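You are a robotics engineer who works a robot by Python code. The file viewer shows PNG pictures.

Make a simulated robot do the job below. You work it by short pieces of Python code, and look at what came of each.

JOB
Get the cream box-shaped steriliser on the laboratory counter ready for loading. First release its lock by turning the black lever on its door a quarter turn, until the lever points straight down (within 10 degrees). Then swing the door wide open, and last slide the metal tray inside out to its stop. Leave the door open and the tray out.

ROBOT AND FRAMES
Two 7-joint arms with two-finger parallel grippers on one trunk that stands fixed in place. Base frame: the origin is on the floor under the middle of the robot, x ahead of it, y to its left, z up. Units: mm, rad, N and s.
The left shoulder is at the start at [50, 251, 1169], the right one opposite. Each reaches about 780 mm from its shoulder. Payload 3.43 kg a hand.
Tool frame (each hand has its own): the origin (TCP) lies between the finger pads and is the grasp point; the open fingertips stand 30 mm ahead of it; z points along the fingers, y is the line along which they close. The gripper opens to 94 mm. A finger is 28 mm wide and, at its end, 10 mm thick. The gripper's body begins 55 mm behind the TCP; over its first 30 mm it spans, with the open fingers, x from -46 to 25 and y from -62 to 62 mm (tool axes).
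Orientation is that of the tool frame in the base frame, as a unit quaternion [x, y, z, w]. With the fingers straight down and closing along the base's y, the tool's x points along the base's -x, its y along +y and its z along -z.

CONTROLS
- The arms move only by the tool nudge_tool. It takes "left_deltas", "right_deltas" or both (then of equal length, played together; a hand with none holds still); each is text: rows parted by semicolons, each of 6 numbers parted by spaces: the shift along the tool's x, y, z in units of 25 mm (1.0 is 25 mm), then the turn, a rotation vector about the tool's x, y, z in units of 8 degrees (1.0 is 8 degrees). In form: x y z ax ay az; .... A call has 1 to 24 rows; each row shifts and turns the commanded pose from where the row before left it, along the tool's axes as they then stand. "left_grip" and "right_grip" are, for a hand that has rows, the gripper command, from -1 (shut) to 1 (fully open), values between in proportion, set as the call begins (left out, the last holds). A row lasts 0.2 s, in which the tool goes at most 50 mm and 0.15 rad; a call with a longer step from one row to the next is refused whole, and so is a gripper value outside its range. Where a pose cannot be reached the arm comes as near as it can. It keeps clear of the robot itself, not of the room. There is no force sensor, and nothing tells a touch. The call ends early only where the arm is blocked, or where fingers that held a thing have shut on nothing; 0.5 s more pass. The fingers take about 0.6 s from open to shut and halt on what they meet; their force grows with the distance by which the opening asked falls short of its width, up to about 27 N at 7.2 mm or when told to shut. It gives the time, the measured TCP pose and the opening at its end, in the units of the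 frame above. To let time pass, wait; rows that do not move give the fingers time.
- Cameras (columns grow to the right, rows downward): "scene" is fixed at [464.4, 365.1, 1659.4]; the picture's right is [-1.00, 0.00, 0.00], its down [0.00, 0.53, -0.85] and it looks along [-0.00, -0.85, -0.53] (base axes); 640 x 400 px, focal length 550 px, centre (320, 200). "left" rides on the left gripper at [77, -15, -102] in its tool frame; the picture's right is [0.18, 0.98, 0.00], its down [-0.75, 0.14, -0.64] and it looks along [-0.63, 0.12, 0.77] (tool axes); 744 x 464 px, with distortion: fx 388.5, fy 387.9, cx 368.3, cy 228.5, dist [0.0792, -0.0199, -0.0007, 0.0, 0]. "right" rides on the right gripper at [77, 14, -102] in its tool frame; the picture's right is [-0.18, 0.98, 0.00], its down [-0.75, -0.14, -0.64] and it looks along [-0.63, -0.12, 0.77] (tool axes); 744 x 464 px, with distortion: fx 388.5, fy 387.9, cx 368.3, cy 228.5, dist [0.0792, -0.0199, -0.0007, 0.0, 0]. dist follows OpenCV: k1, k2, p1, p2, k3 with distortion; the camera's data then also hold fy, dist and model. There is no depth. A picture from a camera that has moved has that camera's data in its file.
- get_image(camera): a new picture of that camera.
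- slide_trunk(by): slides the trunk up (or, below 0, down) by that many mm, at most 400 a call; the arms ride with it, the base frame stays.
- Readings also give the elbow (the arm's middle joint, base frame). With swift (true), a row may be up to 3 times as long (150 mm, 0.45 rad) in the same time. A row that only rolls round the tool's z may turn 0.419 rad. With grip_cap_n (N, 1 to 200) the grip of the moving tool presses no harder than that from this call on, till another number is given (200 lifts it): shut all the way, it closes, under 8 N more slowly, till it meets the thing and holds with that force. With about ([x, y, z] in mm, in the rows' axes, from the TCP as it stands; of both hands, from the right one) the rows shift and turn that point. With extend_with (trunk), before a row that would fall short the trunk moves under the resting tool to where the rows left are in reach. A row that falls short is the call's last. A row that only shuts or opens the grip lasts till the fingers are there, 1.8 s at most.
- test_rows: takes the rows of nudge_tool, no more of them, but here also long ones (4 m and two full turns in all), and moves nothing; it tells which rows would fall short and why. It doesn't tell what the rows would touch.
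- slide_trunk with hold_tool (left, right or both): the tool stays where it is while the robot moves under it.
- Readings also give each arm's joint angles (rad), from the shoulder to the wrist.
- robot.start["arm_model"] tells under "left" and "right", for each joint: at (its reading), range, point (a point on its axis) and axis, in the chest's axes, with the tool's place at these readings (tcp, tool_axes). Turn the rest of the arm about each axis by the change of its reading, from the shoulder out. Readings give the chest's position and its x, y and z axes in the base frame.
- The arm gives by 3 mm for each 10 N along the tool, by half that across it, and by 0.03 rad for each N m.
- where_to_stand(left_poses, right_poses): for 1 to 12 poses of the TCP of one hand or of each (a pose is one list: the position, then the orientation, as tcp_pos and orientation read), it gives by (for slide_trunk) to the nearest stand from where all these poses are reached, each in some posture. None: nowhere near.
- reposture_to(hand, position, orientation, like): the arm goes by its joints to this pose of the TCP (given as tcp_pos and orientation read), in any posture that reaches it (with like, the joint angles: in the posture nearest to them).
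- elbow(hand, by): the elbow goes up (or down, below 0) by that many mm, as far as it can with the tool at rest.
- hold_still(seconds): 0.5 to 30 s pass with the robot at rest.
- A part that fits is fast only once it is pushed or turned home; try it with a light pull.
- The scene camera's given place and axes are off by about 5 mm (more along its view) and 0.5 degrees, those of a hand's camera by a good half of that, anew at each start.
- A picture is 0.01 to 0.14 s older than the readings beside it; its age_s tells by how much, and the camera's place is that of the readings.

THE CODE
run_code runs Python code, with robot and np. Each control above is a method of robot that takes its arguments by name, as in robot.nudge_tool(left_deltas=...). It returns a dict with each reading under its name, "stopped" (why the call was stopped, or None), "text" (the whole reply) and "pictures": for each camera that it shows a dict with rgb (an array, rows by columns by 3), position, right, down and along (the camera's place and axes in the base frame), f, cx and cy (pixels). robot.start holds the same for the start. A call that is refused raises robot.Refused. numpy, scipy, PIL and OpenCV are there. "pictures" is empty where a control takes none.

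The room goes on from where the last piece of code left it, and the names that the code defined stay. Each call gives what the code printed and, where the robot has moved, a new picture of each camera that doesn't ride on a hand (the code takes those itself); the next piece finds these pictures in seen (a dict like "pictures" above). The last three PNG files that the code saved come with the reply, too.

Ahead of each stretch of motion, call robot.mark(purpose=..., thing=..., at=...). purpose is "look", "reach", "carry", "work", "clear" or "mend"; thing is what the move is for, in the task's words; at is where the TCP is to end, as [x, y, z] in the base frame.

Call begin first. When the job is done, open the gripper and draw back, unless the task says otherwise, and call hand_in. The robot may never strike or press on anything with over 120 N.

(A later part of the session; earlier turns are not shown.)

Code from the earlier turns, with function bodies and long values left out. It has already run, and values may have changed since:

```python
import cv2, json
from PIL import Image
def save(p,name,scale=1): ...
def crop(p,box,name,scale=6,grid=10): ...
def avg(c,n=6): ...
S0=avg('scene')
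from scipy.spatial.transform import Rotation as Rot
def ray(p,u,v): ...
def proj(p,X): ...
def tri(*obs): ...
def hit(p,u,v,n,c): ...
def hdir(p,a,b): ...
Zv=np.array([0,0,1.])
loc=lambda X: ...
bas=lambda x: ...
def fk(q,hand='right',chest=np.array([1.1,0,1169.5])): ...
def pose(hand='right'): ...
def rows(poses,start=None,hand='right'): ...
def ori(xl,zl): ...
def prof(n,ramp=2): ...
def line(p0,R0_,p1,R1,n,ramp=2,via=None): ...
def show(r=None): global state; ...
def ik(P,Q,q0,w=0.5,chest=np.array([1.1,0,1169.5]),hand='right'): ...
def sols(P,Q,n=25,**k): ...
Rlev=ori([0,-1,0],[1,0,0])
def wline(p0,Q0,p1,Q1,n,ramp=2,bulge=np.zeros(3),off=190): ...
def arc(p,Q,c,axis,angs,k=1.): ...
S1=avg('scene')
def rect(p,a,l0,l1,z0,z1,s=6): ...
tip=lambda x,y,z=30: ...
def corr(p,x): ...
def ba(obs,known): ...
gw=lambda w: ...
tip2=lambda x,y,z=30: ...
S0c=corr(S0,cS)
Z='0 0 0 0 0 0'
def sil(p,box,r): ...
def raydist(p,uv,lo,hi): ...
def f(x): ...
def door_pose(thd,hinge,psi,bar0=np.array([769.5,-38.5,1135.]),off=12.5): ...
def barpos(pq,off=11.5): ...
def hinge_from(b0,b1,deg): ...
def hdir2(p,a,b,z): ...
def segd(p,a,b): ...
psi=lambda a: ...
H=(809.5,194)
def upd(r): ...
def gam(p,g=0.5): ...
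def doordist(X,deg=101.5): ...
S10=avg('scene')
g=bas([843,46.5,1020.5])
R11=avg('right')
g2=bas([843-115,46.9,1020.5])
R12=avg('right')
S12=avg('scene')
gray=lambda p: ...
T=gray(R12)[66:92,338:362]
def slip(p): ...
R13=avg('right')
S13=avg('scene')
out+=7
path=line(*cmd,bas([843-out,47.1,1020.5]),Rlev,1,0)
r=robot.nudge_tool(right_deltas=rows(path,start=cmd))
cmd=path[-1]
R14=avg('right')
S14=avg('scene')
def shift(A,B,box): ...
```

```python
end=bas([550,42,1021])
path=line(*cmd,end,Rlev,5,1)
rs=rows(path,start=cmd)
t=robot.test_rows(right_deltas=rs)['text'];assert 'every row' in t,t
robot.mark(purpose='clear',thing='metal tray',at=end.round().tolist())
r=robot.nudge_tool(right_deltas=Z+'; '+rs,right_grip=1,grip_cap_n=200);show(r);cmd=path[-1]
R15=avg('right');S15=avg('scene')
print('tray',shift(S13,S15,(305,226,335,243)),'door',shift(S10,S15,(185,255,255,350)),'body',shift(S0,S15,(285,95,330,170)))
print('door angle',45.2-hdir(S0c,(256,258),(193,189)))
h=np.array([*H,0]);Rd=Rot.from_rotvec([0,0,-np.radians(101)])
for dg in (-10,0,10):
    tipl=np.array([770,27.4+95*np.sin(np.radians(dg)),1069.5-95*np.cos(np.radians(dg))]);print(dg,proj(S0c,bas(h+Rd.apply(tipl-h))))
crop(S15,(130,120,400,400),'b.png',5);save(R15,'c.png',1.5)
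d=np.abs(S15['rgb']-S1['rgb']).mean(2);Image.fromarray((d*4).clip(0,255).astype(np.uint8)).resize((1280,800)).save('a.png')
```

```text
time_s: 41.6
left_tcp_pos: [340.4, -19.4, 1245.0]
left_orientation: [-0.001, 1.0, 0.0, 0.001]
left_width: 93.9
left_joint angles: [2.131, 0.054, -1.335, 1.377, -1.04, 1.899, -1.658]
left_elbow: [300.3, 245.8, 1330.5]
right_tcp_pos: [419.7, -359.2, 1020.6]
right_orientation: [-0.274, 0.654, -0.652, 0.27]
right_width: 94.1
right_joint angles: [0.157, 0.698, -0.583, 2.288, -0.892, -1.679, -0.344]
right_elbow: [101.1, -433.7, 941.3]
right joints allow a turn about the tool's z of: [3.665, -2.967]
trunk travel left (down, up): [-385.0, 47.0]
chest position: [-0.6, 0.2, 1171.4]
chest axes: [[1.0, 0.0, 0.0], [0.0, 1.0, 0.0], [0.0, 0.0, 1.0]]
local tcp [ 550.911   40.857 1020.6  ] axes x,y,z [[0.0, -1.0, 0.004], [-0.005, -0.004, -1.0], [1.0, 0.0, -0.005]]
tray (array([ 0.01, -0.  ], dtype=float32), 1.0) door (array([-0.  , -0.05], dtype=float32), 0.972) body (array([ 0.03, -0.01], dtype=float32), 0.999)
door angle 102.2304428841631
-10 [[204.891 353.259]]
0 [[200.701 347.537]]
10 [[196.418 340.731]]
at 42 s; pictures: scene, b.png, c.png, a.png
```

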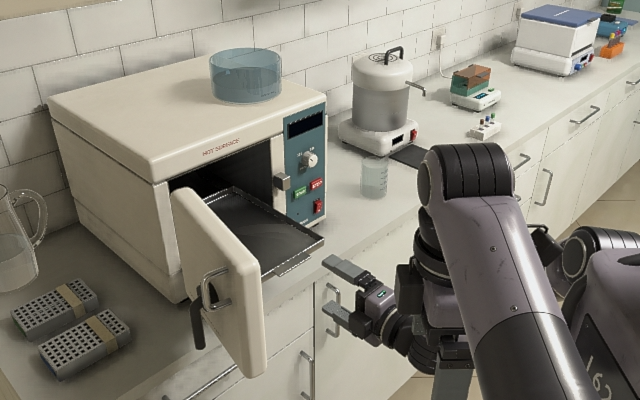

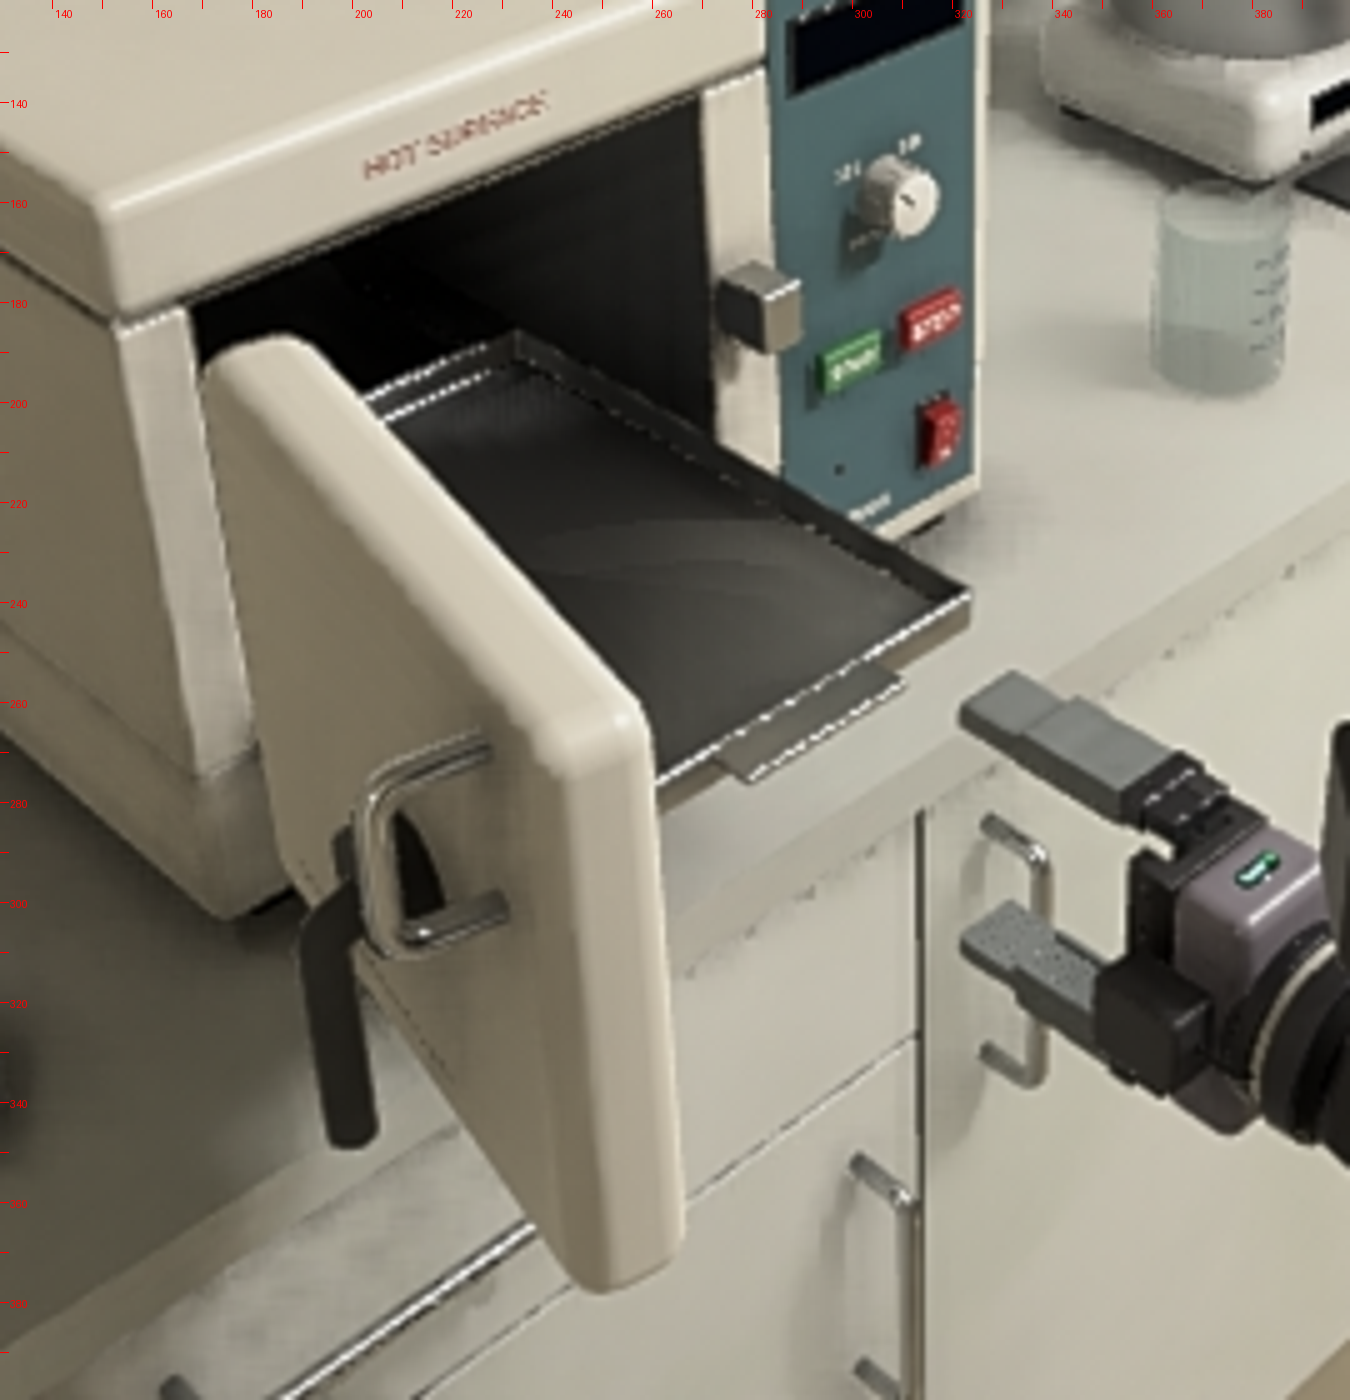

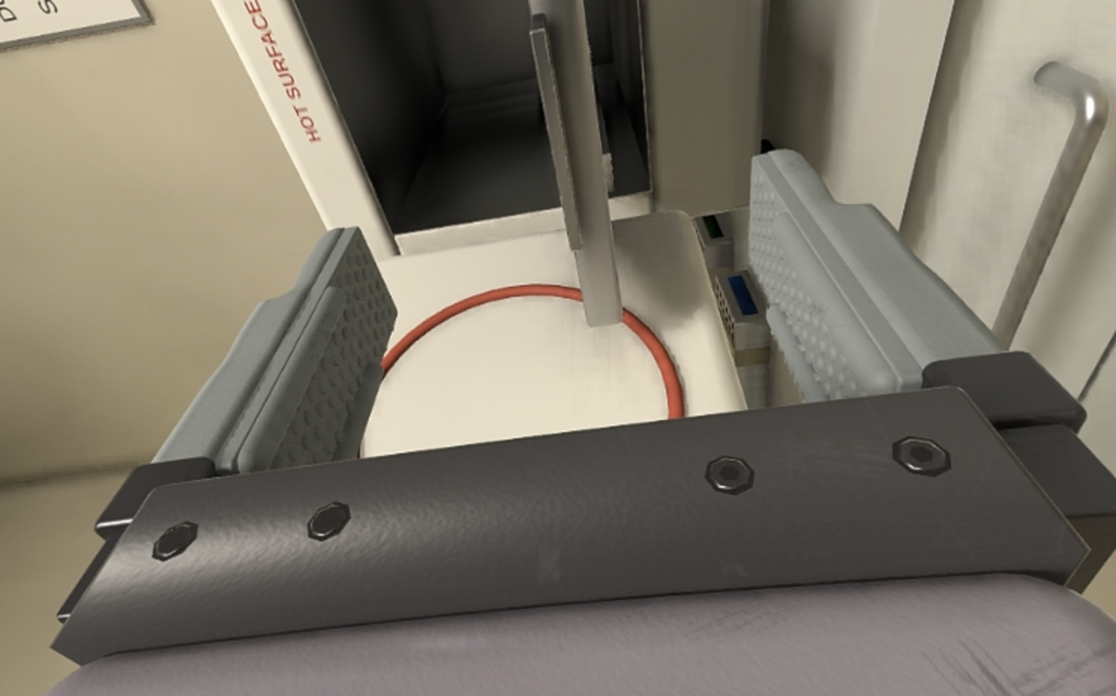

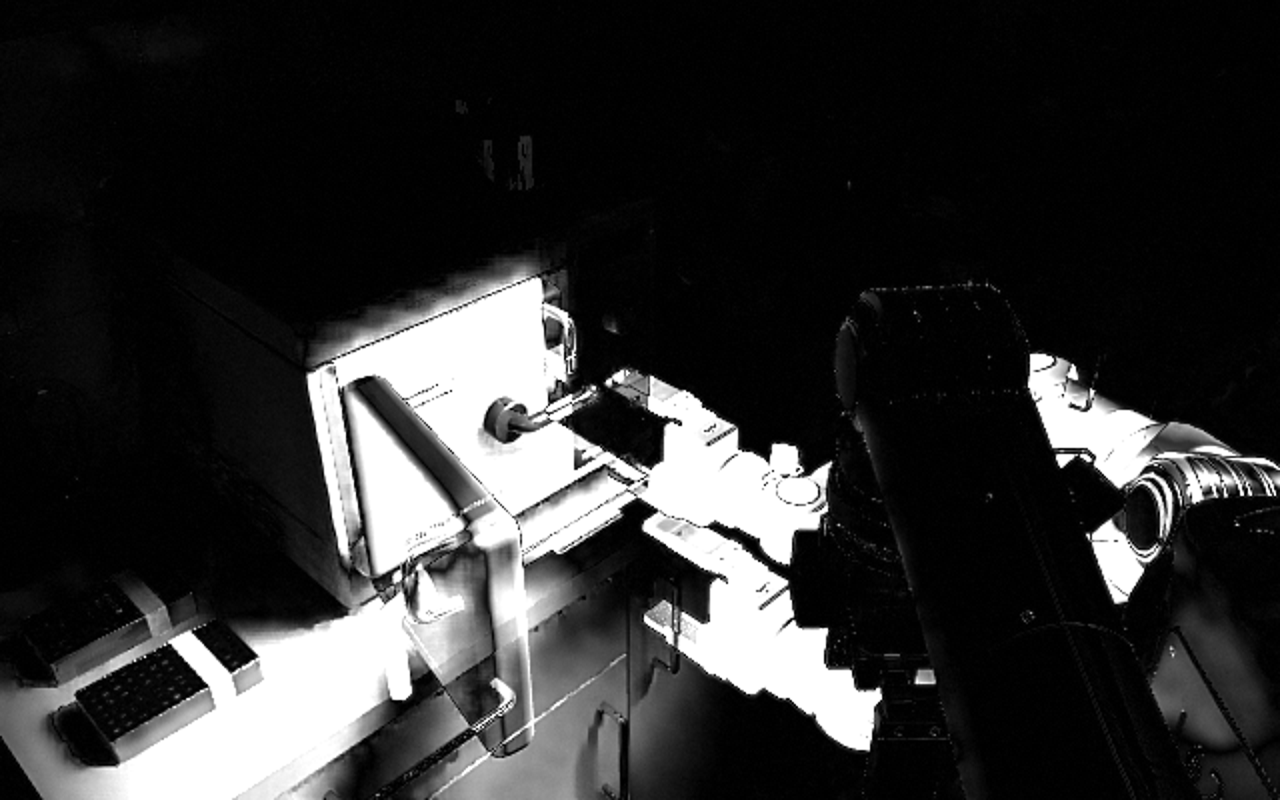

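Request:
hand_in()

```text
Handed in.
```

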